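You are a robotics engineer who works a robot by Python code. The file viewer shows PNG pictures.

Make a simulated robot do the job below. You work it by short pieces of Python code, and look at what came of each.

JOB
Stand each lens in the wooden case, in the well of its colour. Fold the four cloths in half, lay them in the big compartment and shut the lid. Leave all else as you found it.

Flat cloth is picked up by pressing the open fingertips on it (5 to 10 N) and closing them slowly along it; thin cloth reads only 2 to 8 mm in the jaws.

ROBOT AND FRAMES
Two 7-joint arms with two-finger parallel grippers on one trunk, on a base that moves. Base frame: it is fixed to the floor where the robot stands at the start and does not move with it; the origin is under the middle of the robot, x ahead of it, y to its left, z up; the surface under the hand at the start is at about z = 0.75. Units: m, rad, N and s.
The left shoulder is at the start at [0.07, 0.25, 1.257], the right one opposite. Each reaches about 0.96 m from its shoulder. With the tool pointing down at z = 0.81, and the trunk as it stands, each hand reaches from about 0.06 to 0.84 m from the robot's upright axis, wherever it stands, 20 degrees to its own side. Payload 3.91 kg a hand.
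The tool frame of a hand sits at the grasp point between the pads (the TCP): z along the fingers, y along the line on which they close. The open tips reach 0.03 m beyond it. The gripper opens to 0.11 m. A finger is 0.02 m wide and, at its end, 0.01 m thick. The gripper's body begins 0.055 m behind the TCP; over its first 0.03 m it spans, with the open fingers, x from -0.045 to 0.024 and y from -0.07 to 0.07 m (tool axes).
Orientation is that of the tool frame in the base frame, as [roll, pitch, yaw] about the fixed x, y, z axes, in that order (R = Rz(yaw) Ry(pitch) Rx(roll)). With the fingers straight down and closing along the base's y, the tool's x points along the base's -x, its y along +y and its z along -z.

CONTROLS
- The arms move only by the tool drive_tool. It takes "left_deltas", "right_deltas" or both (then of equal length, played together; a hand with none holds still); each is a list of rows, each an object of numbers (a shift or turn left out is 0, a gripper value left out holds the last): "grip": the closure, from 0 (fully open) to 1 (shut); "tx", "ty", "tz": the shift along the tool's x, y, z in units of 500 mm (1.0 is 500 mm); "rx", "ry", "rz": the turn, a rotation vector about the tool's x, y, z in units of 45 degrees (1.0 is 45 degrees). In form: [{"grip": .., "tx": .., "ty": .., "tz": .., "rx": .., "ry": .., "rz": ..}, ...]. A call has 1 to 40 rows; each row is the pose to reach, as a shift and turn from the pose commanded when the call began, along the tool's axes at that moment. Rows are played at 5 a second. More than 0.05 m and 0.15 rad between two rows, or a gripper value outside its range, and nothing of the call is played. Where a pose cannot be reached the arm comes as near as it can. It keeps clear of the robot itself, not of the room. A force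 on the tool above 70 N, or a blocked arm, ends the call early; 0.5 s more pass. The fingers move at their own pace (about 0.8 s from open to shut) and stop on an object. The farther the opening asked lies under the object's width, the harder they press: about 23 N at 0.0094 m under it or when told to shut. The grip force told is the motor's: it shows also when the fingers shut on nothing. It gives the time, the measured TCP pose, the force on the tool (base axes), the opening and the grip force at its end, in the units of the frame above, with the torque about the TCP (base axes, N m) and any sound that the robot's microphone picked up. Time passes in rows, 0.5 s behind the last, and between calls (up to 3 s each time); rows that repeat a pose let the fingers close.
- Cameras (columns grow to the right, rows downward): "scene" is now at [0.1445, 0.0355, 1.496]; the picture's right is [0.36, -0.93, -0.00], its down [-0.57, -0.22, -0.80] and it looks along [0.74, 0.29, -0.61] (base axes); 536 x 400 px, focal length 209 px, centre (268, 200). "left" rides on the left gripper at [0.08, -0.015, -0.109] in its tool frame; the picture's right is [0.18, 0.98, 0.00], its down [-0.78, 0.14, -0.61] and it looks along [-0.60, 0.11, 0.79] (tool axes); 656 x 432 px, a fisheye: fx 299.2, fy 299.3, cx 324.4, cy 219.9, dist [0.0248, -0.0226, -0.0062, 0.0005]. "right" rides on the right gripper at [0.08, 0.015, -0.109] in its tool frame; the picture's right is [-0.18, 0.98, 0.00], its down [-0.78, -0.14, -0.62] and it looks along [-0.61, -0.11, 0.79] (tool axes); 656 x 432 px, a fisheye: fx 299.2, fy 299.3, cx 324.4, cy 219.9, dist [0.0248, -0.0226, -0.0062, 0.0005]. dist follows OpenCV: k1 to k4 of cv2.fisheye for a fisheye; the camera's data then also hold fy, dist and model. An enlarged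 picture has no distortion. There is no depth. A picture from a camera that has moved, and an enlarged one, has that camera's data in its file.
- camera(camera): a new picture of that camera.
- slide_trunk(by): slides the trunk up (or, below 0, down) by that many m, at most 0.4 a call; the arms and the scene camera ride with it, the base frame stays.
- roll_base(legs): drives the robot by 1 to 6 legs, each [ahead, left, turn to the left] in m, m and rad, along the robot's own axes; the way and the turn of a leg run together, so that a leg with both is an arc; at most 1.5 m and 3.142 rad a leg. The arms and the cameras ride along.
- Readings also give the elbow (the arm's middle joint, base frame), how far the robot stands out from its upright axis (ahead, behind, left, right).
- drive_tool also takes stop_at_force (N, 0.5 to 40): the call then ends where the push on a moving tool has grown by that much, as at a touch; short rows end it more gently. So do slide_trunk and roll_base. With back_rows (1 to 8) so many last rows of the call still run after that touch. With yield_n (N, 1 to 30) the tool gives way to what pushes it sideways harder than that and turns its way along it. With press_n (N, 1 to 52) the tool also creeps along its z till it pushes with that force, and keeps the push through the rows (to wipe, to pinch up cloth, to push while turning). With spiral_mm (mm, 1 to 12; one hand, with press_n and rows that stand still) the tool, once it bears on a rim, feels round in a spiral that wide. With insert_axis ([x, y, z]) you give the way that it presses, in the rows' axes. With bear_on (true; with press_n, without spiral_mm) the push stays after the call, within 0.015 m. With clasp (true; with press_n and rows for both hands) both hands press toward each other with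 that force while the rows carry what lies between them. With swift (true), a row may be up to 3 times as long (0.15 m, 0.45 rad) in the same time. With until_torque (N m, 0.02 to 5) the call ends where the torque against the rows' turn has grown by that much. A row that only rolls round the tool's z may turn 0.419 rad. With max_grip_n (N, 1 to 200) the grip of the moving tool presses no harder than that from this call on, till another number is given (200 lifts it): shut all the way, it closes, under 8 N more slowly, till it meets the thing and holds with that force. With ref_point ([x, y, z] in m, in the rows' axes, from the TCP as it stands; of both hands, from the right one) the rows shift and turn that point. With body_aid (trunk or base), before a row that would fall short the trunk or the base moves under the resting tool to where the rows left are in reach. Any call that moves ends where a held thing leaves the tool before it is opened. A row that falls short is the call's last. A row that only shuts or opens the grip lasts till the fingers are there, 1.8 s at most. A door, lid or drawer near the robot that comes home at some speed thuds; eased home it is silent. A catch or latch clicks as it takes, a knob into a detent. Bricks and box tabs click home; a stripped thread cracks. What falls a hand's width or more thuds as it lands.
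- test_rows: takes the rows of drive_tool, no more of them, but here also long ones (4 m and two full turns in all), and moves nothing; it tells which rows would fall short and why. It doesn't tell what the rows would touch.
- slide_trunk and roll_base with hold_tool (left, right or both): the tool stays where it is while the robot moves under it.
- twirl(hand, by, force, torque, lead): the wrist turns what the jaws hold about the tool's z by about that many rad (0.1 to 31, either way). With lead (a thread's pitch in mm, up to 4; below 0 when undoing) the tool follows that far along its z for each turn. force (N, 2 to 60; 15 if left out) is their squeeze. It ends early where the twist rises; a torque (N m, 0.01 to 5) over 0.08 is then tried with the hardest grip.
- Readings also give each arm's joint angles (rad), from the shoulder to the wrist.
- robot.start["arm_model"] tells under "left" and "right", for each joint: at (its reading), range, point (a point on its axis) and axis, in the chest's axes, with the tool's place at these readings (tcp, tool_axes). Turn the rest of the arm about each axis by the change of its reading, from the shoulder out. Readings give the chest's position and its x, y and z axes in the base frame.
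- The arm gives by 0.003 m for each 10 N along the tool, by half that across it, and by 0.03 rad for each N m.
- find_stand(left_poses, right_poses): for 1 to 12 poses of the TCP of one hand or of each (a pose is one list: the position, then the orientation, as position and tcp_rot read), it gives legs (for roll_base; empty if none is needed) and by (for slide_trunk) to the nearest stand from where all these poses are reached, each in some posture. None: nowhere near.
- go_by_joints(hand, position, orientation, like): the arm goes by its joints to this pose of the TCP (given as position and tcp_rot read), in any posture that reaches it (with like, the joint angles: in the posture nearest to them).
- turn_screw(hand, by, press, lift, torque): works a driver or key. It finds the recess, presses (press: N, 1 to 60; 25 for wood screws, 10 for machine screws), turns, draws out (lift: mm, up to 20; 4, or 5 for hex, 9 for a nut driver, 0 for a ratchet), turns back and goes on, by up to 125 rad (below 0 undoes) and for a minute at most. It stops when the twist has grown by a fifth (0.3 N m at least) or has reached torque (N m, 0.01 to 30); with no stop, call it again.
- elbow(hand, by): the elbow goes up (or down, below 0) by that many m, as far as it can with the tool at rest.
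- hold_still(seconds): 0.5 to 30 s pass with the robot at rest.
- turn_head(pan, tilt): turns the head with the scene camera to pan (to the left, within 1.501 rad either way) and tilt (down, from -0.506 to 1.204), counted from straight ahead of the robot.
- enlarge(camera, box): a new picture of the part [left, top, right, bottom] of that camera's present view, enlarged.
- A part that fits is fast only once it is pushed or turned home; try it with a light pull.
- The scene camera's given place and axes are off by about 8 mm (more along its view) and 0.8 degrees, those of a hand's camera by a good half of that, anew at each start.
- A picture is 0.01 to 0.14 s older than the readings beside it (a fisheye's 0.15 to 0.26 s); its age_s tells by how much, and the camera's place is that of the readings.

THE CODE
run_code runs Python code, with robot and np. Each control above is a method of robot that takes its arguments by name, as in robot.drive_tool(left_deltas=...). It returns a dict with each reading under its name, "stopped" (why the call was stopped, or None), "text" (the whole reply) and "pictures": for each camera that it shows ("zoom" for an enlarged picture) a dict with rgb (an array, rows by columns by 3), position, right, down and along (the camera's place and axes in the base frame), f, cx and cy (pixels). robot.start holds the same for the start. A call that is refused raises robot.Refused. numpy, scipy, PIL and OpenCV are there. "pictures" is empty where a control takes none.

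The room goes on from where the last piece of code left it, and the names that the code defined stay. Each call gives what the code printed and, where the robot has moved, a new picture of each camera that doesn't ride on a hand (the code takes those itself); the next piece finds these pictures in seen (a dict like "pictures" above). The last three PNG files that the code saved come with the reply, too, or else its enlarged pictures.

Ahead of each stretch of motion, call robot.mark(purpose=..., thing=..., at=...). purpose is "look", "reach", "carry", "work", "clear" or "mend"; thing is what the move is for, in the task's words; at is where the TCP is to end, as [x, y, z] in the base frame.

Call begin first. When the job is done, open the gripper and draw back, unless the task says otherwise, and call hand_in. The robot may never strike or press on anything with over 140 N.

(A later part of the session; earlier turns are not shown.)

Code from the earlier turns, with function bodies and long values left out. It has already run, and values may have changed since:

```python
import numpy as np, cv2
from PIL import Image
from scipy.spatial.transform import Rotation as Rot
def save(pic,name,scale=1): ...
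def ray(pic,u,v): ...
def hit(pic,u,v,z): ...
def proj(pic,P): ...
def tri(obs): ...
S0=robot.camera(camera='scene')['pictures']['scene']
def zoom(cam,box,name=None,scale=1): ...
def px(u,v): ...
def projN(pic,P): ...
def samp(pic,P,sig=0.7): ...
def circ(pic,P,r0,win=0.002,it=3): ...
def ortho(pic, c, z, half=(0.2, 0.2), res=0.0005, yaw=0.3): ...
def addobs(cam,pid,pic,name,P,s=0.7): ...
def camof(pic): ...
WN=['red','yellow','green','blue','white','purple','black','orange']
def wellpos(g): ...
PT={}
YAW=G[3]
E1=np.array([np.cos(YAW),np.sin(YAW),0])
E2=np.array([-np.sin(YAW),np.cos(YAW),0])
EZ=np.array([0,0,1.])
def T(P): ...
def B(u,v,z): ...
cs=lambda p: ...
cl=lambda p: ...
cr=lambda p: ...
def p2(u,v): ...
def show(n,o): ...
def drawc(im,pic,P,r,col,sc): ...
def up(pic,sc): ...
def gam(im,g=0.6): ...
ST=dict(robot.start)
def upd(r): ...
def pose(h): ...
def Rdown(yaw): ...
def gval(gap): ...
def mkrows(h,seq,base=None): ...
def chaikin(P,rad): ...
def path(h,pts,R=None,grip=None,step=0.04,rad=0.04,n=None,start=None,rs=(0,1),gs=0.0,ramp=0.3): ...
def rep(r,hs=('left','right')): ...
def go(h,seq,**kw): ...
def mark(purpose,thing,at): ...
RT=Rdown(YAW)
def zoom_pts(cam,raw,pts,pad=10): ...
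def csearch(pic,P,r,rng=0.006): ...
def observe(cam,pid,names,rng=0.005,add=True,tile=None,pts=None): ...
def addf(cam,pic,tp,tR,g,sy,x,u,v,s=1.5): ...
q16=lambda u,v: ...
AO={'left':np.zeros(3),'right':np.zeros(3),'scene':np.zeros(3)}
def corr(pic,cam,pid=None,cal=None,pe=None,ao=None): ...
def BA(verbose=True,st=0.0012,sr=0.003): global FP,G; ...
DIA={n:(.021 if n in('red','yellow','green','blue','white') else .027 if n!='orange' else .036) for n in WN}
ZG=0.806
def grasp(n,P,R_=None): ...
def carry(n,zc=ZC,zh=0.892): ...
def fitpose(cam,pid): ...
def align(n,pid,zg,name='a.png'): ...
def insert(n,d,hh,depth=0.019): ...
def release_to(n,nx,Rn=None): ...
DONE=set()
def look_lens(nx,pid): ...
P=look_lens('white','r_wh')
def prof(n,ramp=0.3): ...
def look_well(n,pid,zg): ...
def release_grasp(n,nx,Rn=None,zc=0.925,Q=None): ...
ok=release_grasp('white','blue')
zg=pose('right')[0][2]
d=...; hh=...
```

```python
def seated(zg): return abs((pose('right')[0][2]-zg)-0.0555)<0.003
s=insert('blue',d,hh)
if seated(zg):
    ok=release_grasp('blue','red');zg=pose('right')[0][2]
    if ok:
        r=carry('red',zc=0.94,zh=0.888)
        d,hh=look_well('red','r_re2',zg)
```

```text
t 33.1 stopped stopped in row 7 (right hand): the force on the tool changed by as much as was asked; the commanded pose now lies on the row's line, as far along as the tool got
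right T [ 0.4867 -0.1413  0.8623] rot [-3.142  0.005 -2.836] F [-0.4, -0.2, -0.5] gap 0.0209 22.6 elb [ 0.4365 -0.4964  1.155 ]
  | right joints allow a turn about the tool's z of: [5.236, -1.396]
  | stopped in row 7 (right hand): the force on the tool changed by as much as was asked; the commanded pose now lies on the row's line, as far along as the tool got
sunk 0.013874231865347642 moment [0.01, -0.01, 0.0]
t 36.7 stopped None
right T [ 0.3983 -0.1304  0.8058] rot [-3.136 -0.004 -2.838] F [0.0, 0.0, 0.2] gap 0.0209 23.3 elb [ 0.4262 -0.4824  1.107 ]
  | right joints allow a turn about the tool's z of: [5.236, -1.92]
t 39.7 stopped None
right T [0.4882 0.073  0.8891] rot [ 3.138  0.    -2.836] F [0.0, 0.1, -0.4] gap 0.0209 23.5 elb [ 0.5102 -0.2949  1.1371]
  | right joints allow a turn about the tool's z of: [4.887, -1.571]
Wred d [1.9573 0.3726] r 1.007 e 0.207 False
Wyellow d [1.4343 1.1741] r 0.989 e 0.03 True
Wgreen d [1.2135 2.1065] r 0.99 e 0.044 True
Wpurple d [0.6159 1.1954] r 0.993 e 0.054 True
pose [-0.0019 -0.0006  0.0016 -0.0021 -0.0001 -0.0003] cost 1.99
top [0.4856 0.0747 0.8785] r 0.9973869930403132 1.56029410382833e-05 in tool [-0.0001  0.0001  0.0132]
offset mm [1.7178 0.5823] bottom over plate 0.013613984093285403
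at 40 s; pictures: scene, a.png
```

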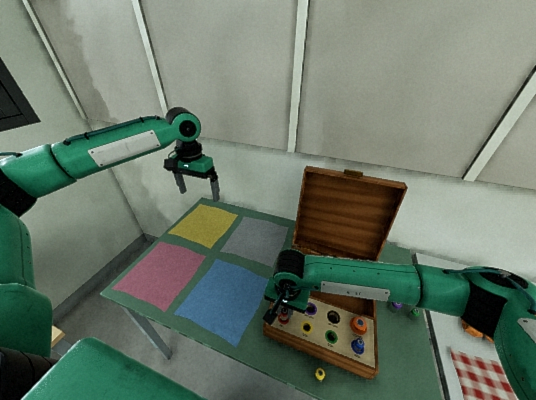

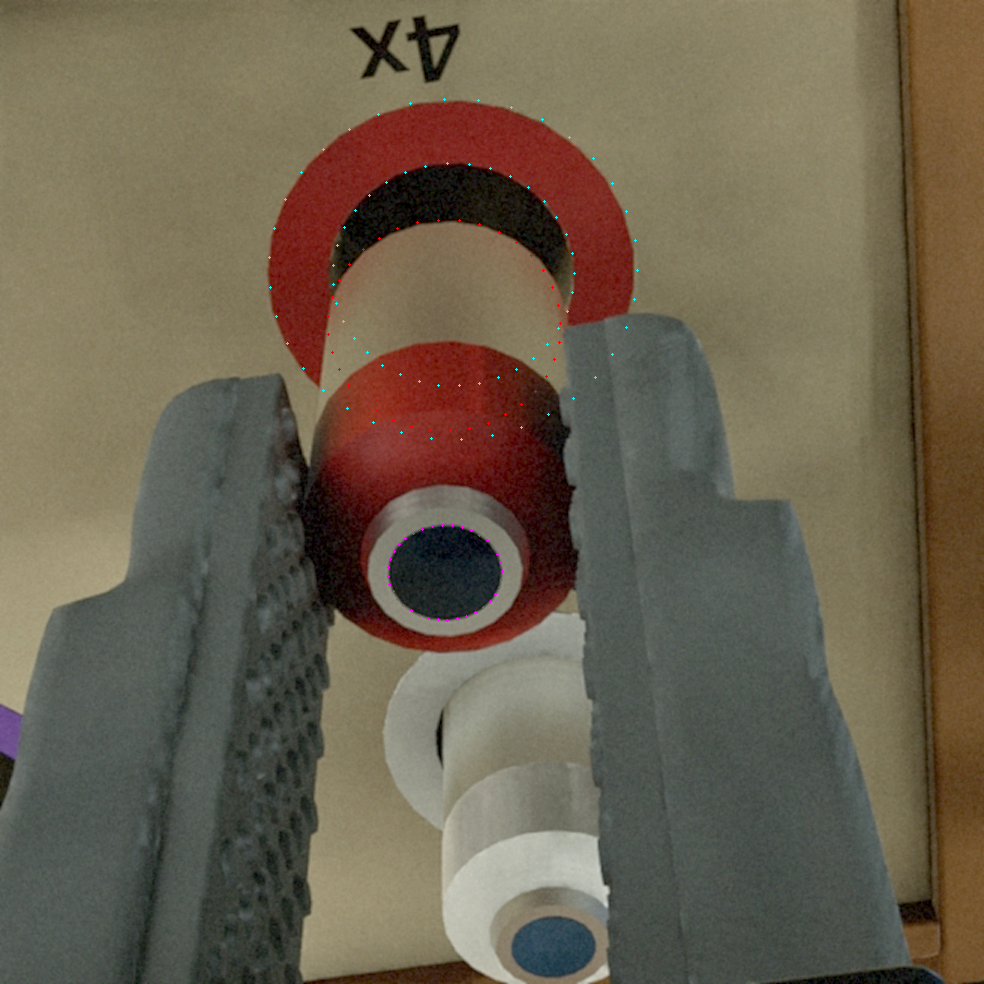

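```python
s=insert('red',d,hh)
if seated(zg):
    ok=release_grasp('red','yellow');zg=pose('right')[0][2]
    if ok:
        r=carry('yellow',zc=0.915,zh=0.888)
        d,hh=look_well('yellow','r_ye2',zg)
```

```text
t 41.9 stopped stopped in row 7 (right hand): the force on the tool changed by as much as was asked; the commanded pose now lies on the row's line, as far along as the tool got
right T [0.4896 0.0735 0.8613] rot [ 3.138 -0.001 -2.838] F [-1.1, -0.1, -0.1] gap 0.0209 22.1 elb [ 0.5057 -0.2925  1.1231]
  | right joints allow a turn about the tool's z of: [5.061, -1.571]
  | stopped in row 7 (right hand): the force on the tool changed by as much as was asked; the commanded pose now lies on the row's line, as far along as the tool got
sunk 0.014186015906714644 moment [-0.01, 0.07, 0.01]
t 46.0 stopped None
right T [ 0.4029 -0.0575  0.8055] rot [ 3.138  0.003 -2.838] F [-0.1, 0.1, -0.1] gap 0.0209 23.1 elb [ 0.4622 -0.411   1.0949]
  | right joints allow a turn about the tool's z of: [5.061, -2.094]
t 48.1 stopped None
right T [0.4871 0.0025 0.8879] rot [ 3.14   0.002 -2.838] F [-0.1, -0.1, -0.9] gap 0.0209 23.2 elb [ 0.4991 -0.3637  1.1438]
  | right joints allow a turn about the tool's z of: [4.887, -1.571]
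Wyellow d [-0.1198  0.722 ] r 0.989 e 0.05 True
Wgreen d [-0.194   1.4701] r 0.99 e 0.035 True
Wpurple d [-0.7701  0.741 ] r 0.995 e 0.137 True
Wblack d [-0.7537  1.4878] r 0.993 e 0.064 True
pose [-0.0005 -0.0006  0.0015 -0.001  -0.001  -0.0003] cost 0.78
top [0.4858 0.004  0.8815] r 0.9941353879960769 1.4153528031315109e-05 in tool [-0.0001  0.0003  0.0089]
offset mm [ 1.3328 -0.4312] bottom over plate 0.012605740259609255
at 48 s; pictures: scene, a.png
```

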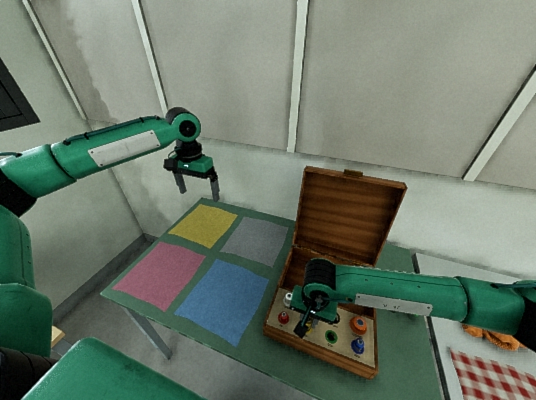

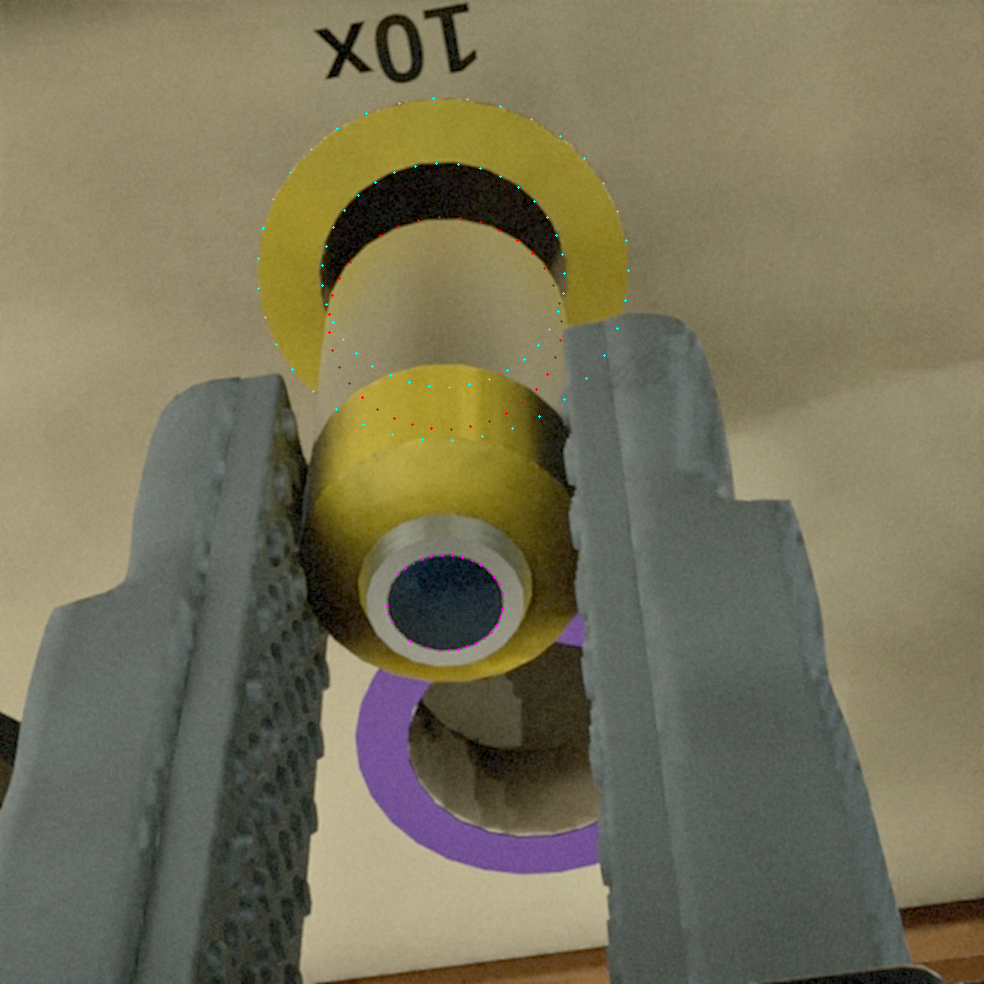

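```python
s=insert('yellow',d-0.0004*E1,hh);print(seated(zg))
for n in ['green','purple','black']:
    P=PT['L'+n].copy();P[2]=0.807;Q=PT['W'+n].copy();Q[2]=0.865
    r=robot.test_rows(right_deltas=mkrows('right',[(pose('right')[0]+0.06*EZ,RT,None),(P+0.12*EZ,RT,None),(P,RT,None),(P+0.13*EZ,RT,None),(Q+0.07*EZ,RT,None),(Q,RT,None)]))
    print(n,r['text'])
```

```text
t 50.1 stopped stopped in row 7 (right hand): the force on the tool changed by as much as was asked; the commanded pose now lies on the row's line, as far along as the tool got
right T [0.4887 0.0014 0.8613] rot [ 3.14   0.002 -2.838] F [0.1, 0.0, -0.7] gap 0.0209 22.9 elb [ 0.4952 -0.3625  1.1308]
  | right joints allow a turn about the tool's z of: [4.887, -1.571]
  | stopped in row 7 (right hand): the force on the tool changed by as much as was asked; the commanded pose now lies on the row's line, as far along as the tool got
sunk 0.013994259740390813 moment [0.0, 0.01, 0.0]
True
green every row is in reach
purple every row is in reach
black every row is in reach
at 50 s; pictures: scene
```

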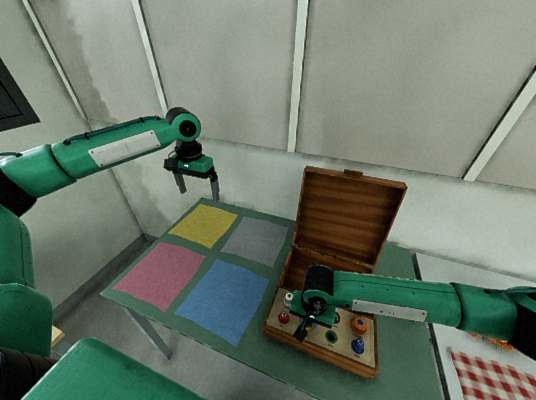

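```python
def release_grasp(n,nx,Rn=None,zc=0.925,Q=None,op=0.020):
    p,R_=pose('right');Rn=Rn or RT
    if Q is None: Q=PT['L'+nx]-AO['right']
    Q=np.array([Q[0],Q[1],ZG])
    g1=gval(DIA[n]+0.014);g2=gval(DIA[nx]+op);g3=gval(DIA[nx]-0.011)
    seq=[(p,R_,g1)]*2
    s2=path('right',[[p[0],p[1],zc],[Q[0],Q[1],zc],Q],Rn,None,rad=[0.03,0.05],rs=(0.2,0.75))
    s2=[(a,b,g1 if (i<3) else g2) for i,(a,b,_) in enumerate(s2)]
    mark('reach',nx+' lens',Q)
    r=go('right',seq+s2+[(Q,Rn,g3)]*3);DONE.add(n)
    return abs(r['right_finger_gap']-DIA[nx])<0.005 and r['right_finger_force']>8
ok=release_grasp('yellow','green',op=0.017);zg=pose('right')[0][2]
if ok:
    r=carry('green',zc=0.94,zh=0.888)
    d,hh=look_well('green','r_gr2',zg)
```

```text
t 55.7 stopped None
right T [ 0.6741 -0.329   0.8075] rot [-3.136 -0.004 -2.838] F [0.0, -0.2, 0.0] gap 0.0209 23.0 elb [ 0.4041 -0.5332  1.156 ]
  | right joints allow a turn about the tool's z of: [5.585, -0.524]
t 59.4 stopped None
right T [ 0.4884 -0.0691  0.888 ] rot [-3.141 -0.002 -2.84 ] F [0.2, -0.1, -1.0] gap 0.0209 23.2 elb [ 0.4742 -0.4335  1.152 ]
  | right joints allow a turn about the tool's z of: [4.887, -1.571]
Wgreen d [ 0.5452 -0.0114] r 0.987 e 0.042 True
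Wpurple d [-0.204 -1.06 ] r 0.99 e 0.035 True
Wblack d [-0.1865 -0.1115] r 0.987 e 0.165 False
pose [-0.0014 -0.0004  0.0018  0.0012 -0.      0.0011] cost 1.59
top [ 0.4872 -0.0669  0.8834] r 0.9910729318048468 1.306774256377291e-05 in tool [-0.001   0.0006  0.0074]
offset mm [-0.2723 -1.3053] bottom over plate 0.011065742733372907
at 59 s; pictures: scene, a.png
```

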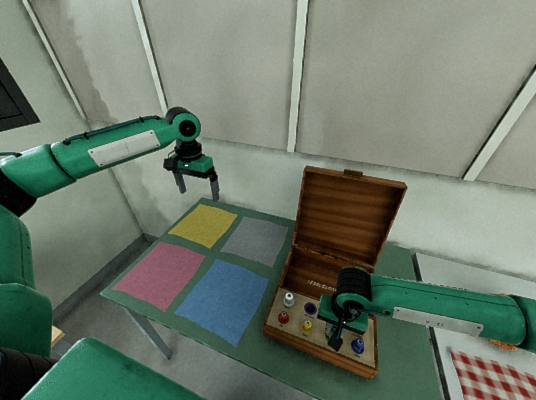

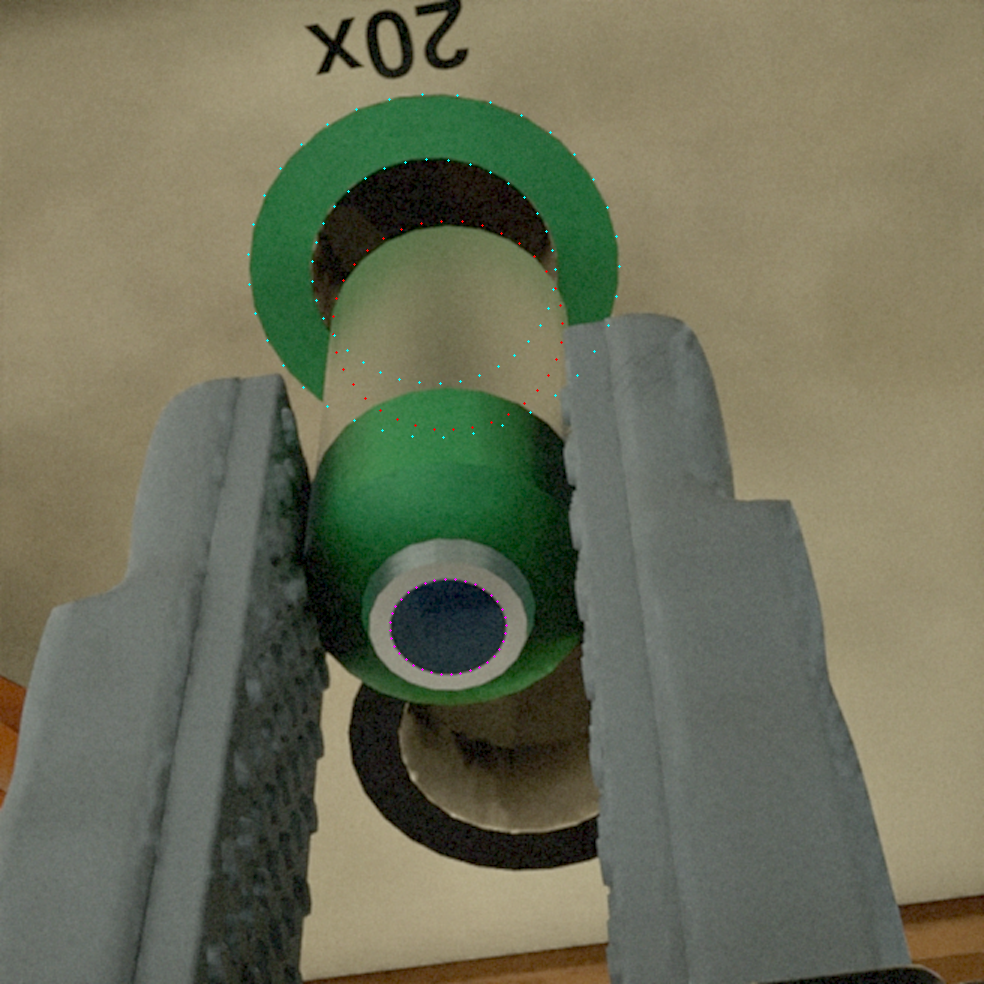

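```python
s=insert('green',d-0.0005*E1,hh)
if seated(zg):
    ok=release_grasp('green','purple');zg=pose('right')[0][2]
    if ok:
        r=carry('purple',zc=0.94,zh=0.888)
        d,hh=look_well('purple','r_pu2',zg)
```

```text
t 61.4 stopped stopped in row 7 (right hand): the force on the tool changed by as much as was asked; the commanded pose now lies on the row's line, as far along as the tool got
right T [ 0.4873 -0.0702  0.8633] rot [ 3.14   0.005 -2.838] F [0.2, 0.2, -0.8] gap 0.0209 22.8 elb [ 0.4713 -0.4326  1.139 ]
  | right joints allow a turn about the tool's z of: [5.061, -1.571]
  | stopped in row 7 (right hand): the force on the tool changed by as much as was asked; the commanded pose now lies on the row's line, as far along as the tool got
sunk 0.013634257266627148 moment [-0.02, 0.06, 0.0]
t 66.2 stopped None
right T [ 0.6812 -0.2723  0.8055] rot [ 3.14  -0.005 -2.838] F [0.1, 0.1, 0.1] gap 0.0257 23.1 elb [ 0.4287 -0.502   1.1479]
  | right joints allow a turn about the tool's z of: [5.411, -0.524]
t 69.7 stopped None
right T [0.5453 0.0025 0.887 ] rot [-3.142  0.003 -2.84 ] F [0.3, -0.1, -0.8] gap 0.0257 23.1 elb [ 0.5022 -0.3606  1.152 ]
  | right joints allow a turn about the tool's z of: [5.061, -1.396]
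Wpurple d [0.4362 0.3851] r 0.984 e 0.054 True
Wblack d [0.3348 1.5934] r 0.984 e 0.031 True
pose [-0.0013 -0.0004  0.0021 -0.0019 -0.0002 -0.0003] cost 1.93
top [0.544  0.004  0.8871] r 0.9919055604350093 1.745480153697446e-05 in tool [-0.0008 -0.0001  0.003 ]
offset mm [ 0.8603 -0.6164] bottom over plate 0.012318973168880865
at 70 s; pictures: scene, a.png
```

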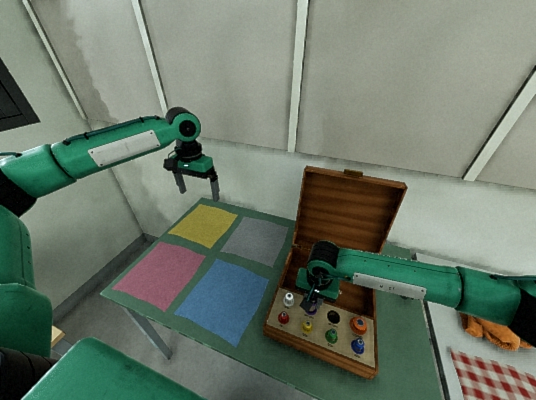

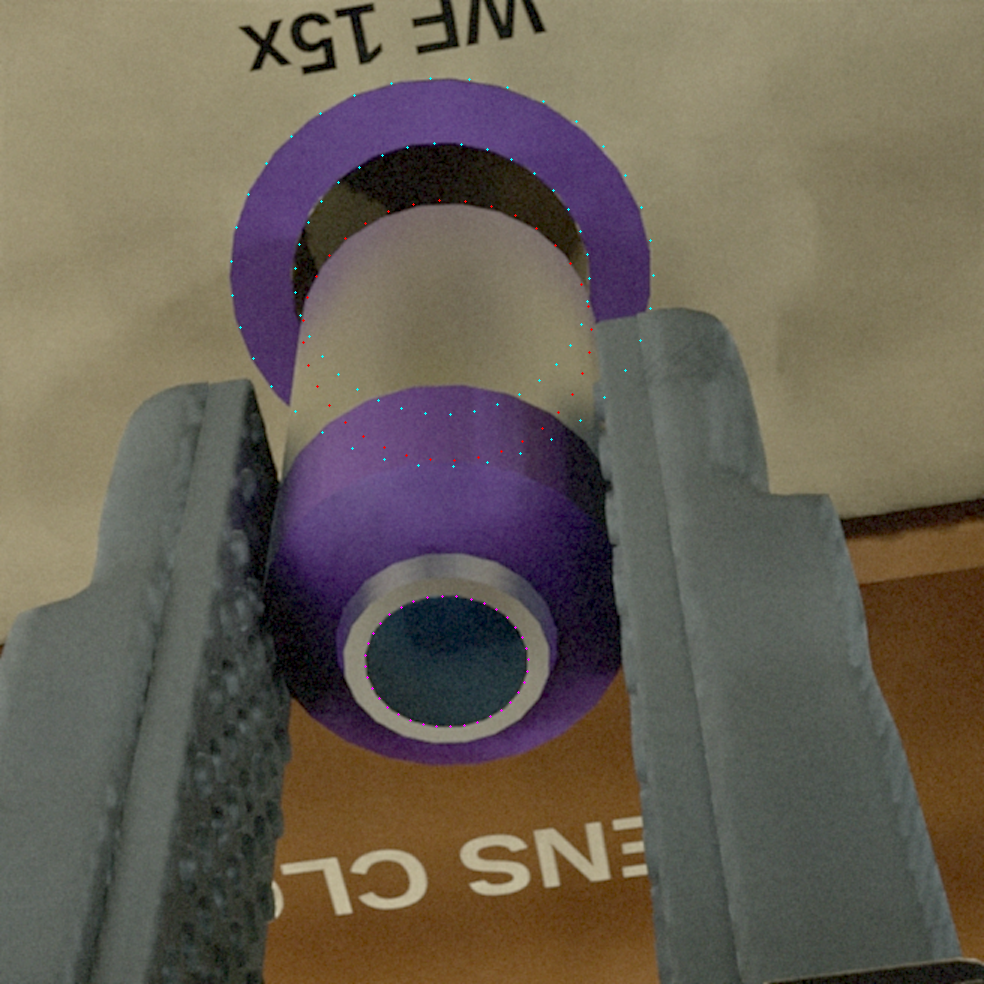

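```python
s=insert('purple',d-0.0005*E1,hh)
if seated(zg):
    ok=release_grasp('purple','black');zg=pose('right')[0][2]
    if ok:
        r=carry('black',zc=0.94,zh=0.888)
        d,hh=look_well('black','r_bk2',zg)
```

```text
t 71.8 stopped stopped in row 7 (right hand): the force on the tool changed by as much as was asked; the commanded pose now lies on the row's line, as far along as the tool got
right T [0.5463 0.0021 0.8609] rot [-3.142  0.003 -2.838] F [-0.3, 0.1, -0.2] gap 0.0257 23.2 elb [ 0.4989 -0.3576  1.138 ]
  | right joints allow a turn about the tool's z of: [5.236, -1.396]
  | stopped in row 7 (right hand): the force on the tool changed by as much as was asked; the commanded pose now lies on the row's line, as far along as the tool got
sunk 0.013781026831119148 moment [0.01, 0.03, 0.01]
t 77.4 stopped None
right T [ 0.7475 -0.3163  0.8062] rot [ 3.141 -0.002 -2.838] F [0.1, 0.1, 0.0] gap 0.0257 22.8 elb [ 0.4428 -0.4805  1.1409]
  | right joints allow a turn about the tool's z of: [5.585, -0.349]
t 79.1 stopped stopped in row 7 (right hand): the held thing left the tool; the commanded pose is now the measured one
right T [ 0.7083 -0.2683  0.9408] rot [-3.14   0.001 -2.838] F [0.1, 0.2, -0.2] gap 0.0158 0.1 elb [ 0.4344 -0.5134  1.2061]
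  | right joints allow a turn about the tool's z of: [5.411, -0.524]
  | heard: thud
  | stopped in row 7 (right hand): the held thing left the tool; the commanded pose is now the measured one
Wblack out
pose [0. 0. 0. 0. 0. 0.] cost 0.0
top [ 0.7101 -0.2672  0.9343] r 1.0206776387492813 0.00037629210684509687 in tool [-0.0026 -0.0005  0.0075]
offset mm [-165.3562  198.8786] bottom over plate 0.06331989221535739
at 79 s; pictures: scene, a.png
```

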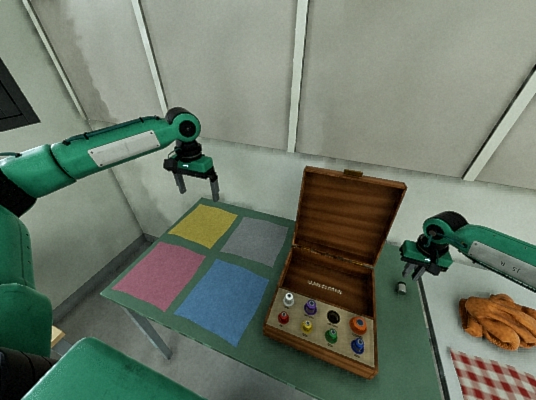

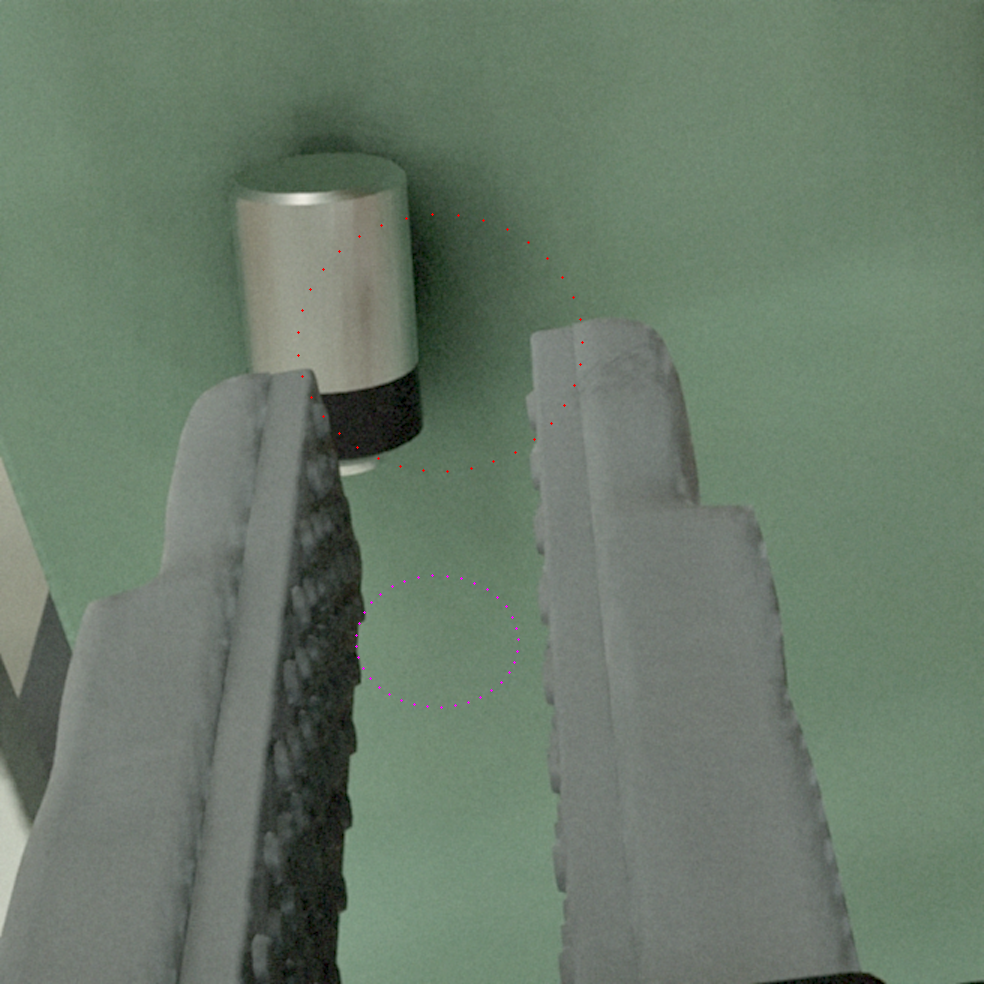

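```python
mark('mend','black lens',pose('right')[0])
zr=zoom('right',[260,120,400,260],'a.png',1.3)
zsn=zoom('scene',[370,255,440,320],'b.png',1.8)
rr=robot.camera(camera='right');print(rr.get('time_s'),rr['text']);save(rr['pictures']['right'],'c.png',1.4)
```

```text
None taken
at 79 s; pictures: a.png, b.png, c.png
```

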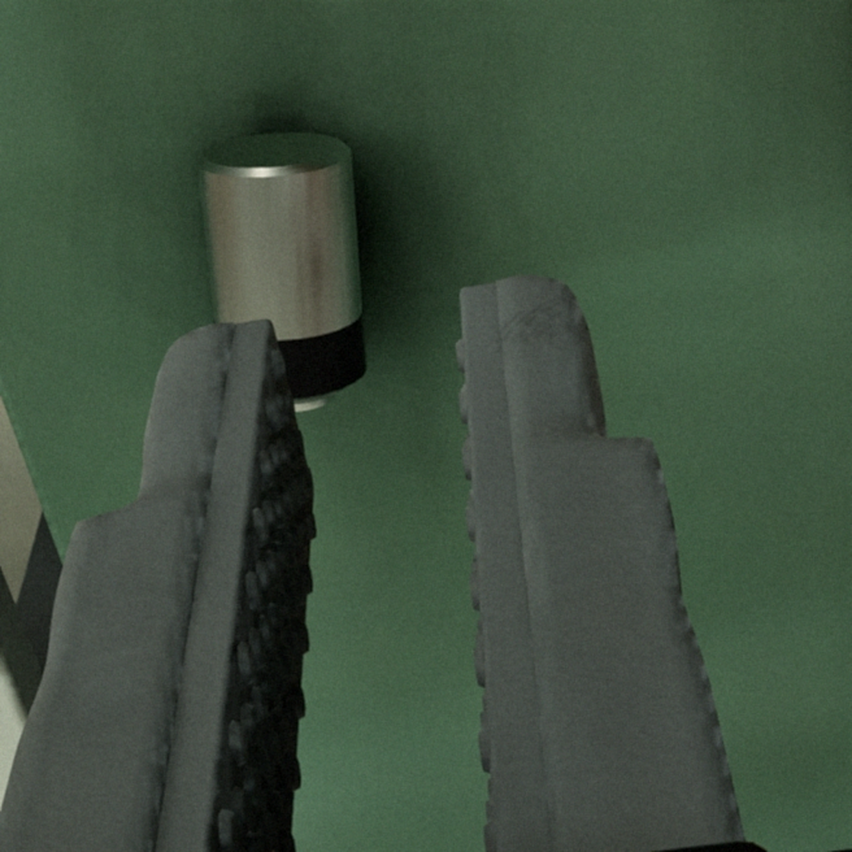

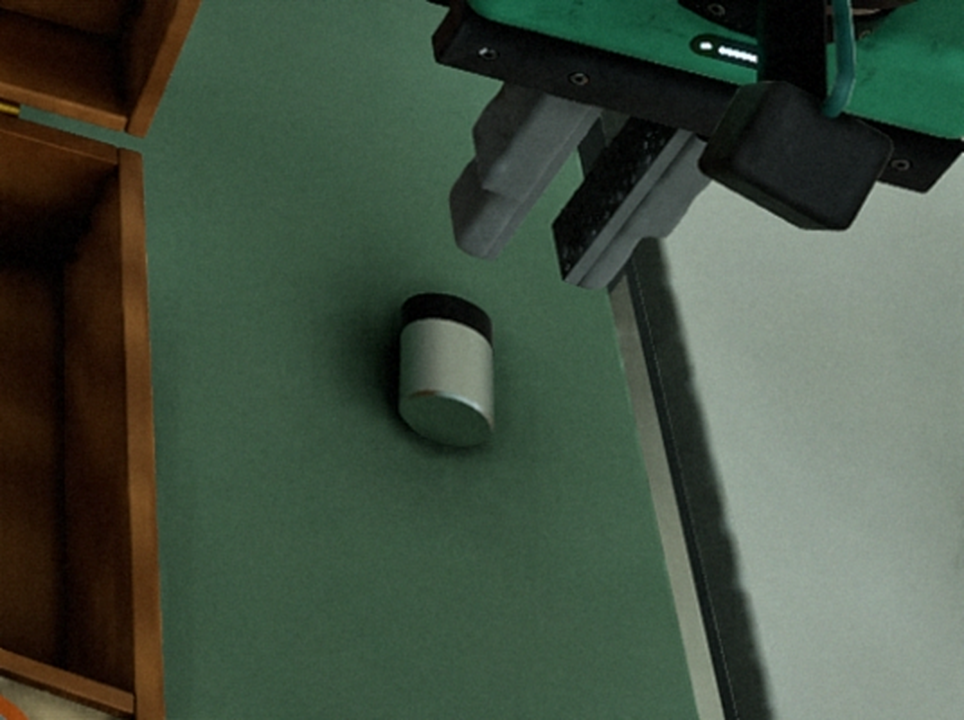

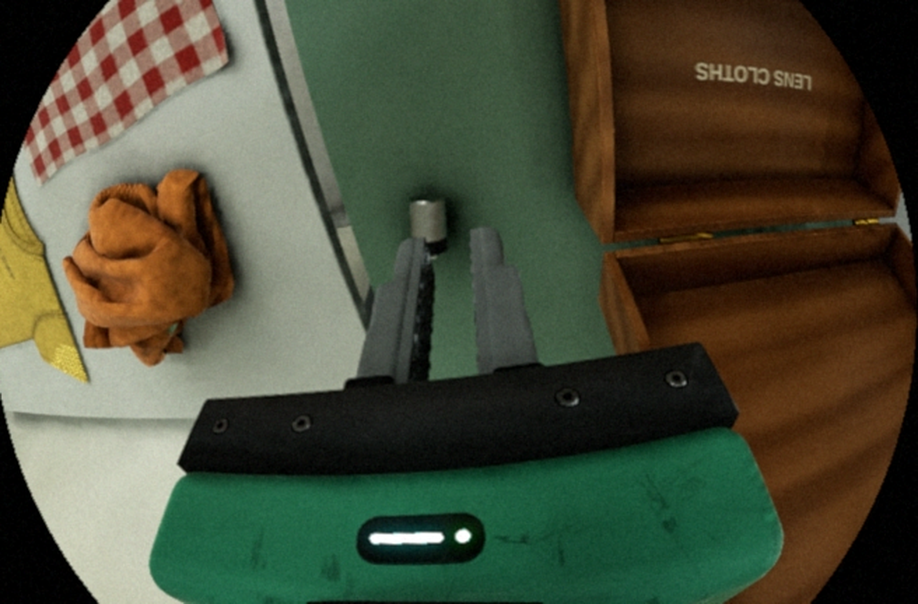

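```python
def unsc(u,v,s): return ((u+.5)/s-.5,(v+.5)/s-.5)
cR=corr(zr,'right');cS=corr(zsn,'scene','scene1')
b1=hit(cR,*unsc(278,151,1.3),0.767);b2=hit(cS,*unsc(447,421,1.8),0.767)
print(T(b1),T(b2),tri([(cR,*unsc(278,151,1.3)),(cS,*unsc(447,421,1.8))]))
def drawcyl(im,c,Pb,a,sc,rb=0.013):
    a=a/np.linalg.norm(a);e=np.cross(a,EZ if abs(a[2])<0.9 else E1);e/=np.linalg.norm(e);f_=np.cross(e,a)
    an=np.linspace(0,2*np.pi,48,endpoint=False)
    for s_,r_,col in((0,rb,(255,0,0)),(0.032,rb+.0005,(255,255,0)),(0.042,rb+.0005,(0,255,255)),(0.046,0.007,(255,0,255))):
        for q in projN(c,Pb+a*s_+r_*(np.cos(an)[:,None]*e+np.sin(an)[:,None]*f_)):
            cv2.circle(im,(int((q[0]+.5)*sc),int((q[1]+.5)*sc)),1,col,-1)
h1=hit(cR,*unsc(360,318,1.3),0.767);h0=hit(cR,*unsc(352,158,1.3),0.767)
h3=hit(cR,*unsc(217,318,1.3),0.767);h2=hit(cR,*unsc(204,170,1.3),0.767)
for x in(h1-h0,h3-h2): t_=T(x);print(np.degrees(np.arctan2(t_[1],t_[0])))
a_=(h1-h0)/np.linalg.norm(h1-h0)+(h3-h2)/np.linalg.norm(h3-h2);a_/=np.linalg.norm(a_)
im=gam(up(zr,1.3)).copy();drawcyl(im,cR,b1,a_,1.3);Image.fromarray(im).save('a.png')
im=gam(up(zsn,1.8)).copy();drawcyl(im,cS,b2,a_,1.8);Image.fromarray(im).save('b.png')
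```

```text
[ 0.741  -0.2917  0.767 ] [ 0.7497 -0.3035  0.767 ] (array([ 0.78  , -0.0578,  0.7987]), [array([-7.1, -4.4]), array([-2.5, -2.6])])
-8.375407400576384
-9.352549724614285
at 79 s; pictures: a.png, b.png
```

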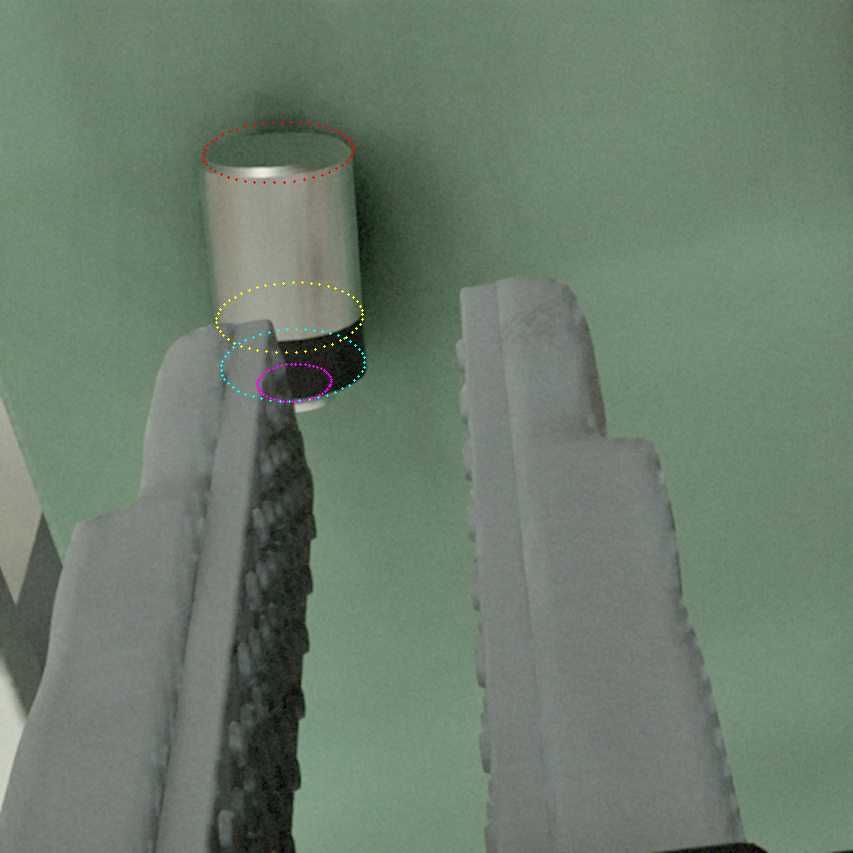

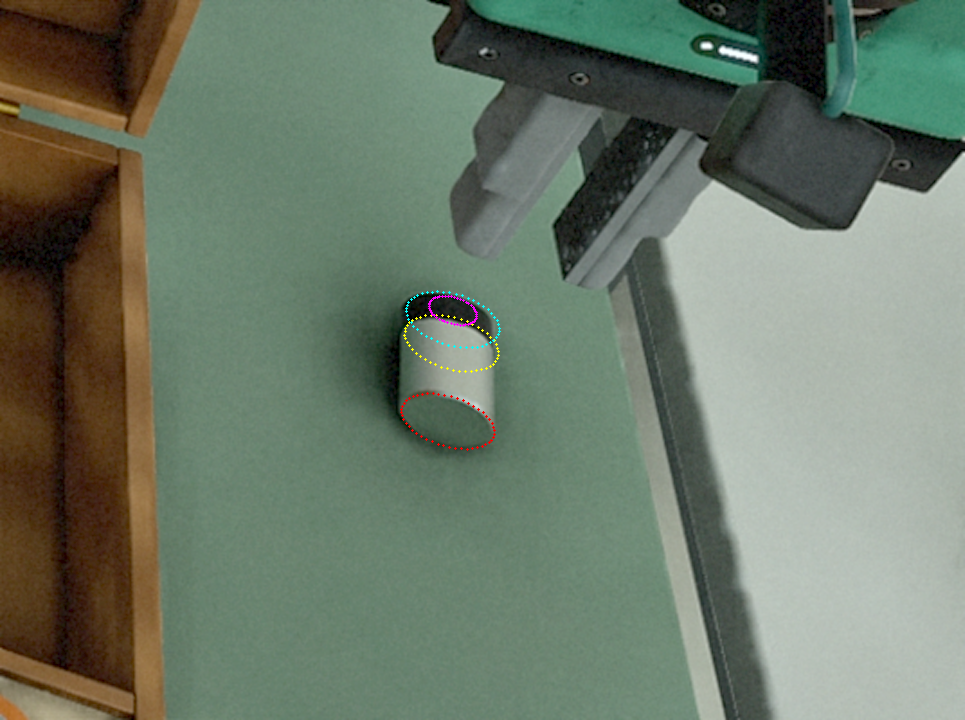

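```python
def Rtilt(yaw,tilt): # tilt>0: fingers point away from the robot
    return Rot.from_euler('z',yaw)*Rot.from_euler('y',-tilt)*Rot.from_matrix(np.diag([-1.,1,-1]))
ay=YAW+np.radians(-4);a_=np.array([np.cos(ay),np.sin(ay),0])
GP=b2+0.034*a_-AO['right']
def P6(p,R): return [float(x) for x in list(p)+list(R.as_euler('xyz'))]
for td in(30,35,40,45):
    Rg=Rtilt(ay,-np.radians(td));tz=Rg.apply(EZ);tcp=GP-0.025*tz
    Rf=Rtilt(YAW+0.3,np.radians(90-td));tf=PT['Wblack']+0.019*EZ-0.025*Rf.apply(EZ)
    print(td,T(tz),T(tcp))
    print(robot.test_rows(right_deltas=mkrows('right',[(tcp-0.05*tz,Rg,None),(tcp,Rg,None),(tcp+0.15*EZ-0.05*E1,Rg,None),(tf+0.09*EZ,Rf,None),(tf,Rf,None)]))['text'])
    print(robot.find_stand(right_poses=[P6(tcp-0.05*tz,Rg),P6(tcp,Rg),P6(tf,Rf)])['text'])
print(ST['right_joint angles'])
```

```text
30 [-0.4988  0.0349 -0.866 ] [ 0.7968 -0.3084  0.7877]
right hand would fall short: row 1, 2, 3, 4, 5 (row 1: joint 7 at its end (1 is at the shoulder); short by 0.042 m and 0.14 rad; another posture of the arm reaches the last pose; with body_aid the robot looks for a place from which the rows are in reach)
legs: [[0.225, 0.0, 0.0]]
by: 0.0
35 [-0.5722  0.04   -0.8192] [ 0.7987 -0.3085  0.7865]
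right hand would fall short: row 1, 2, 3, 4, 5 (row 1: joint 7 at its end (1 is at the shoulder); short by 0.054 m and 0.192 rad; another posture of the arm reaches the last pose; with body_aid the robot looks for a place from which the rows are in reach)
legs: [[0.3, 0.0, 0.0]]
by: 0.0
40 [-0.6412  0.0448 -0.766 ] [ 0.8004 -0.3086  0.7852]
right hand would fall short: row 1, 2, 3, 4, 5 (row 1: joint 7 at its end (1 is at the shoulder); short by 0.066 m and 0.262 rad; another posture of the arm reaches the last pose; with body_aid the robot looks for a place from which the rows are in reach)
legs: [[0.3, 0.0, 0.0]]
by: 0.0
45 [-0.7054  0.0493 -0.7071] [ 0.802  -0.3087  0.7837]
right hand would fall short: row 1, 2, 3, 5 (row 1: joint 7 at its end (1 is at the shoulder); short by 0.076 m and 0.332 rad; another posture of the arm reaches the last pose; with body_aid the robot looks for a place from which the rows are in reach)
legs: [[0.3, 0.0, 0.0]]
by: 0.0
[1.412, 0.738, -1.649, 1.513, -1.684, 1.375, -2.347]
at 79 s; pictures: scene
```

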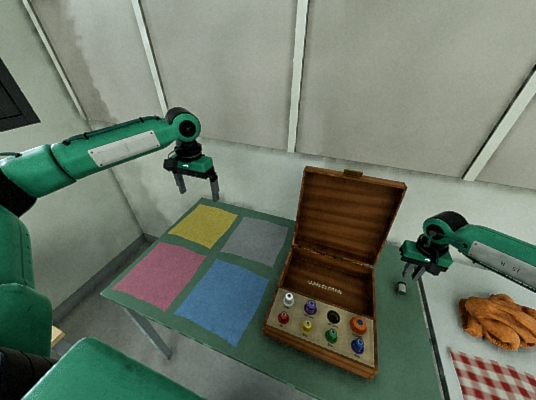

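```python
GP=b2+0.030*a_-AO['right']
for td in(0,8,15):
  for yw in (0,0.3):
    Rg=Rtilt(ay,-np.radians(td));tz=Rg.apply(EZ);tcp=GP-0.022*tz
    Rf=Rtilt(YAW+yw,np.radians(90-td));tf=B(0.42,-0.265,0.784)-0.022*Rf.apply(EZ)
    print(td,yw,T(tcp),T(tf))
    print(robot.test_rows(right_deltas=mkrows('right',[(tcp-0.04*tz,Rg,None),(tcp,Rg,None),(tcp+0.08*EZ-0.05*E1,Rg,None),(B(0.55,-0.28,0.9),RT,None),(tf+0.1*EZ,Rf,None),(tf,Rf,None)]))['text'])
print(T(hit(cs(S0),409,392,0.754)),T(hit(cs(S0),379,283,0.754)))
```

```text
0 0 [ 0.7804 -0.3072  0.7881] [ 0.398 -0.265  0.784]
right hand would fall short: row 5, 6 (row 5: joint 5 at its end (1 is at the shoulder); short by 0.094 m and 0.96 rad; another posture of the arm reaches the last pose; with body_aid the robot looks for a place from which the rows are in reach)
0 0.3 [ 0.7804 -0.3072  0.7881] [ 0.399  -0.2715  0.784 ]
right hand would fall short: row 5, 6 (row 5: joint 5, 7 at its end (1 is at the shoulder); short by 0.051 m and 0.541 rad; another posture of the arm reaches the last pose; with body_aid the robot looks for a place from which the rows are in reach)
8 0 [ 0.7834 -0.3074  0.7878] [ 0.3982 -0.265   0.7871]
right hand would fall short: row 5, 6 (row 5: joint 5 at its end (1 is at the shoulder); short by 0.088 m and 0.82 rad; another posture of the arm reaches the last pose; with body_aid the robot looks for a place from which the rows are in reach)
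8 0.3 [ 0.7834 -0.3074  0.7878] [ 0.3992 -0.2714  0.7871]
right hand would fall short: row 5, 6 (row 5: joint 5, 7 at its end (1 is at the shoulder); short by 0.041 m and 0.401 rad; another posture of the arm reaches the last pose; with body_aid the robot looks for a place from which the rows are in reach)
15 0 [ 0.7861 -0.3076  0.7873] [ 0.3987 -0.265   0.7897]
right hand would fall short: row 5, 6 (row 5: joint 5 at its end (1 is at the shoulder); short by 0.083 m and 0.698 rad; another posture of the arm reaches the last pose; with body_aid the robot looks for a place from which the rows are in reach)
15 0.3 [ 0.7861 -0.3076  0.7873] [ 0.3997 -0.2713  0.7897]
right hand would fall short: row 5, 6 (row 5: joint 5, 7 at its end (1 is at the shoulder); short by 0.034 m and 0.314 rad; another posture of the arm reaches the last pose; with body_aid the robot looks for a place from which the rows are in reach)
[ 0.295 -0.389  0.754] [ 0.6164 -0.4275  0.754 ]
at 79 s; pictures: scene
```

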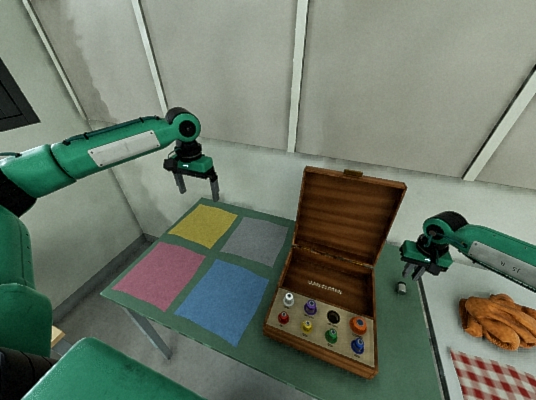

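```python
for td in(15,20,24):
  for yw,vv in ((0.6,-0.24),(0.9,-0.24),(0.6,-0.12),(0.9,-0.12),(1.2,-0.12)):
    Rg=Rtilt(ay,-np.radians(td));tz=Rg.apply(EZ);tcp=GP-0.023*tz
    Rf=Rtilt(YAW+yw,np.radians(90-td));tf=B(0.395,vv,0.784)-0.023*Rf.apply(EZ)
    t=robot.test_rows(right_deltas=mkrows('right',[(tcp-0.04*tz,Rg,None),(tcp,Rg,None),(tcp+0.08*EZ-0.05*E1,Rg,None),(B(0.55,-0.28,0.9),Rtilt(YAW+yw/2,0.3),None),(tf+0.1*EZ,Rf,None),(tf,Rf,None)]))['text']
    print(td,yw,vv,t[:150])
```

```text
15 0.6 -0.24 right hand would fall short: row 6 (row 6: joint 5, 7 at its end (1 is at the shoulder); short by 0.067 m and 0.017 rad; another posture of the arm re
15 0.9 -0.24 every row is in reach
15 0.6 -0.12 right hand would fall short: row 5, 6 (row 5: joint 5, 7 at its end (1 is at the shoulder); short by 0.078 m and 0.349 rad; another posture of the arm
15 0.9 -0.12 right hand would fall short: row 5, 6 (row 5: joint 5, 7 at its end (1 is at the shoulder); short by 0.005 m and 0.017 rad; another posture of the arm
15 1.2 -0.12 every row is in reach
20 0.6 -0.24 right hand would fall short: row 1, 2, 6 (row 1: joint 7 at its end (1 is at the shoulder); short by 0.009 m and 0.017 rad; another posture of the arm
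20 0.9 -0.24 right hand would fall short: row 1, 2 (row 1: joint 7 at its end (1 is at the shoulder); short by 0.009 m and 0.017 rad; another posture of the arm re
20 0.6 -0.12 right hand would fall short: row 1, 2, 5, 6 (row 1: joint 7 at its end (1 is at the shoulder); short by 0.009 m and 0.017 rad; another posture of the 
20 0.9 -0.12 right hand would fall short: row 1, 2, 6 (row 1: joint 7 at its end (1 is at the shoulder); short by 0.009 m and 0.017 rad; another posture of the arm
20 1.2 -0.12 right hand would fall short: row 1, 2 (row 1: joint 7 at its end (1 is at the shoulder); short by 0.009 m and 0.017 rad; another posture of the arm re
24 0.6 -0.24 right hand would fall short: row 1, 2, 6 (row 1: joint 7 at its end (1 is at the shoulder); short by 0.021 m and 0.052 rad; another posture of the arm
24 0.9 -0.24 right hand would fall short: row 1, 2 (row 1: joint 7 at its end (1 is at the shoulder); short by 0.021 m and 0.052 rad; another posture of the arm re
24 0.6 -0.12 right hand would fall short: row 1, 2, 5, 6 (row 1: joint 7 at its end (1 is at the shoulder); short by 0.021 m and 0.052 rad; another posture of the 
24 0.9 -0.12 right hand would fall short: row 1, 2, 6 (row 1: joint 7 at its end (1 is at the shoulder); short by 0.021 m and 0.052 rad; another posture of the arm
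24 1.2 -0.12 right hand would fall short: row 1, 2 (row 1: joint 7 at its end (1 is at the shoulder); short by 0.021 m and 0.052 rad; another posture of the arm re
at 79 s; pictures: scene
```

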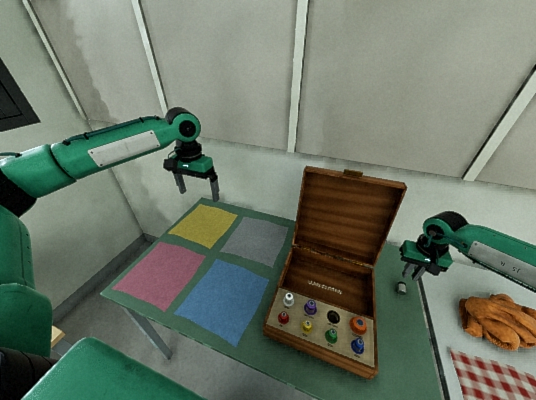

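```python
FL=Rot.from_euler('z',np.pi)
GP=b2+0.034*a_-AO['right']
p,R_=pose('right')
for td in(15,20,25):
  for yw,uu in ((0,0.72),(0.3,0.72),(0.3,0.62),(0.6,0.62),(0.3,0.55),(0.7,0.55)):
    Rg=Rtilt(ay,-np.radians(td))*FL;tz=Rg.apply(EZ);tcp=GP-0.023*tz
    Rf=Rtilt(YAW+yw,np.radians(90-td))*FL;tf=B(uu,-0.275,0.788)-0.023*Rf.apply(EZ)
    t=robot.test_rows(right_deltas=mkrows('right',[(p-0.03*E2,R_*Rot.from_euler('z',1.5),None),(tcp-0.04*tz,Rg,None),(tcp,Rg,None),(tcp+0.06*EZ-0.03*E1,Rg,None),(tf+0.07*EZ,Rf,None),(tf,Rf,None)]))['text']
    print(td,yw,uu,t[:170])
```

```text
15 0 0.72 right hand would fall short: row 2, 3, 4, 5, 6 (row 2: joint 7 at its end (1 is at the shoulder); short by 0.086 m and 2.67 rad; another posture of the arm reaches the la
15 0.3 0.72 right hand would fall short: row 2, 3, 4, 5 (row 2: joint 7 at its end (1 is at the shoulder); short by 0.086 m and 2.67 rad; another posture of the arm reaches the last 
15 0.3 0.62 right hand would fall short: row 2, 3, 4, 5 (row 2: joint 7 at its end (1 is at the shoulder); short by 0.086 m and 2.67 rad; another posture of the arm reaches the last 
15 0.6 0.62 right hand would fall short: row 2, 3, 4, 5 (row 2: joint 7 at its end (1 is at the shoulder); short by 0.086 m and 2.67 rad; another posture of the arm reaches the last 
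15 0.3 0.55 right hand would fall short: row 2, 3, 4, 5 (row 2: joint 7 at its end (1 is at the shoulder); short by 0.086 m and 2.67 rad; another posture of the arm reaches the last 
15 0.7 0.55 right hand would fall short: row 2, 3, 4, 5 (row 2: joint 7 at its end (1 is at the shoulder); short by 0.086 m and 2.67 rad; another posture of the arm reaches the last 
20 0 0.72 right hand would fall short: row 2, 3, 4, 5, 6 (row 2: joint 7 at its end (1 is at the shoulder); short by 0.09 m and 2.723 rad; another posture of the arm reaches the la
20 0.3 0.72 right hand would fall short: row 2, 3, 4, 5 (row 2: joint 7 at its end (1 is at the shoulder); short by 0.09 m and 2.723 rad; another posture of the arm reaches the last 
20 0.3 0.62 right hand would fall short: row 2, 3, 4, 5 (row 2: joint 7 at its end (1 is at the shoulder); short by 0.09 m and 2.723 rad; another posture of the arm reaches the last 
20 0.6 0.62 right hand would fall short: row 2, 3, 4, 5 (row 2: joint 7 at its end (1 is at the shoulder); short by 0.09 m and 2.723 rad; another posture of the arm reaches the last 
20 0.3 0.55 right hand would fall short: row 2, 3, 4, 5 (row 2: joint 7 at its end (1 is at the shoulder); short by 0.09 m and 2.723 rad; another posture of the arm reaches the last 
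20 0.7 0.55 right hand would fall short: row 2, 3, 4, 5 (row 2: joint 7 at its end (1 is at the shoulder); short by 0.09 m and 2.723 rad; another posture of the arm reaches the last 
25 0 0.72 right hand would fall short: row 2, 3, 4, 5, 6 (row 2: joint 7 at its end (1 is at the shoulder); short by 0.094 m and 2.723 rad; another posture of the arm reaches the l
25 0.3 0.72 right hand would fall short: row 2, 3, 4, 5 (row 2: joint 7 at its end (1 is at the shoulder); short by 0.094 m and 2.723 rad; another posture of the arm reaches the last
25 0.3 0.62 right hand would fall short: row 2, 3, 4, 5 (row 2: joint 7 at its end (1 is at the shoulder); short by 0.094 m and 2.723 rad; another posture of the arm reaches the last
25 0.6 0.62 right hand would fall short: row 2, 3, 4, 5 (row 2: joint 7 at its end (1 is at the shoulder); short by 0.094 m and 2.723 rad; another posture of the arm reaches the last
25 0.3 0.55 right hand would fall short: row 2, 3, 4, 5 (row 2: joint 7 at its end (1 is at the shoulder); short by 0.094 m and 2.723 rad; another posture of the arm reaches the last
25 0.7 0.55 right hand would fall short: row 2, 3, 4, 5 (row 2: joint 7 at its end (1 is at the shoulder); short by 0.094 m and 2.723 rad; another posture of the arm reaches the last
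at 79 s; pictures: scene
```

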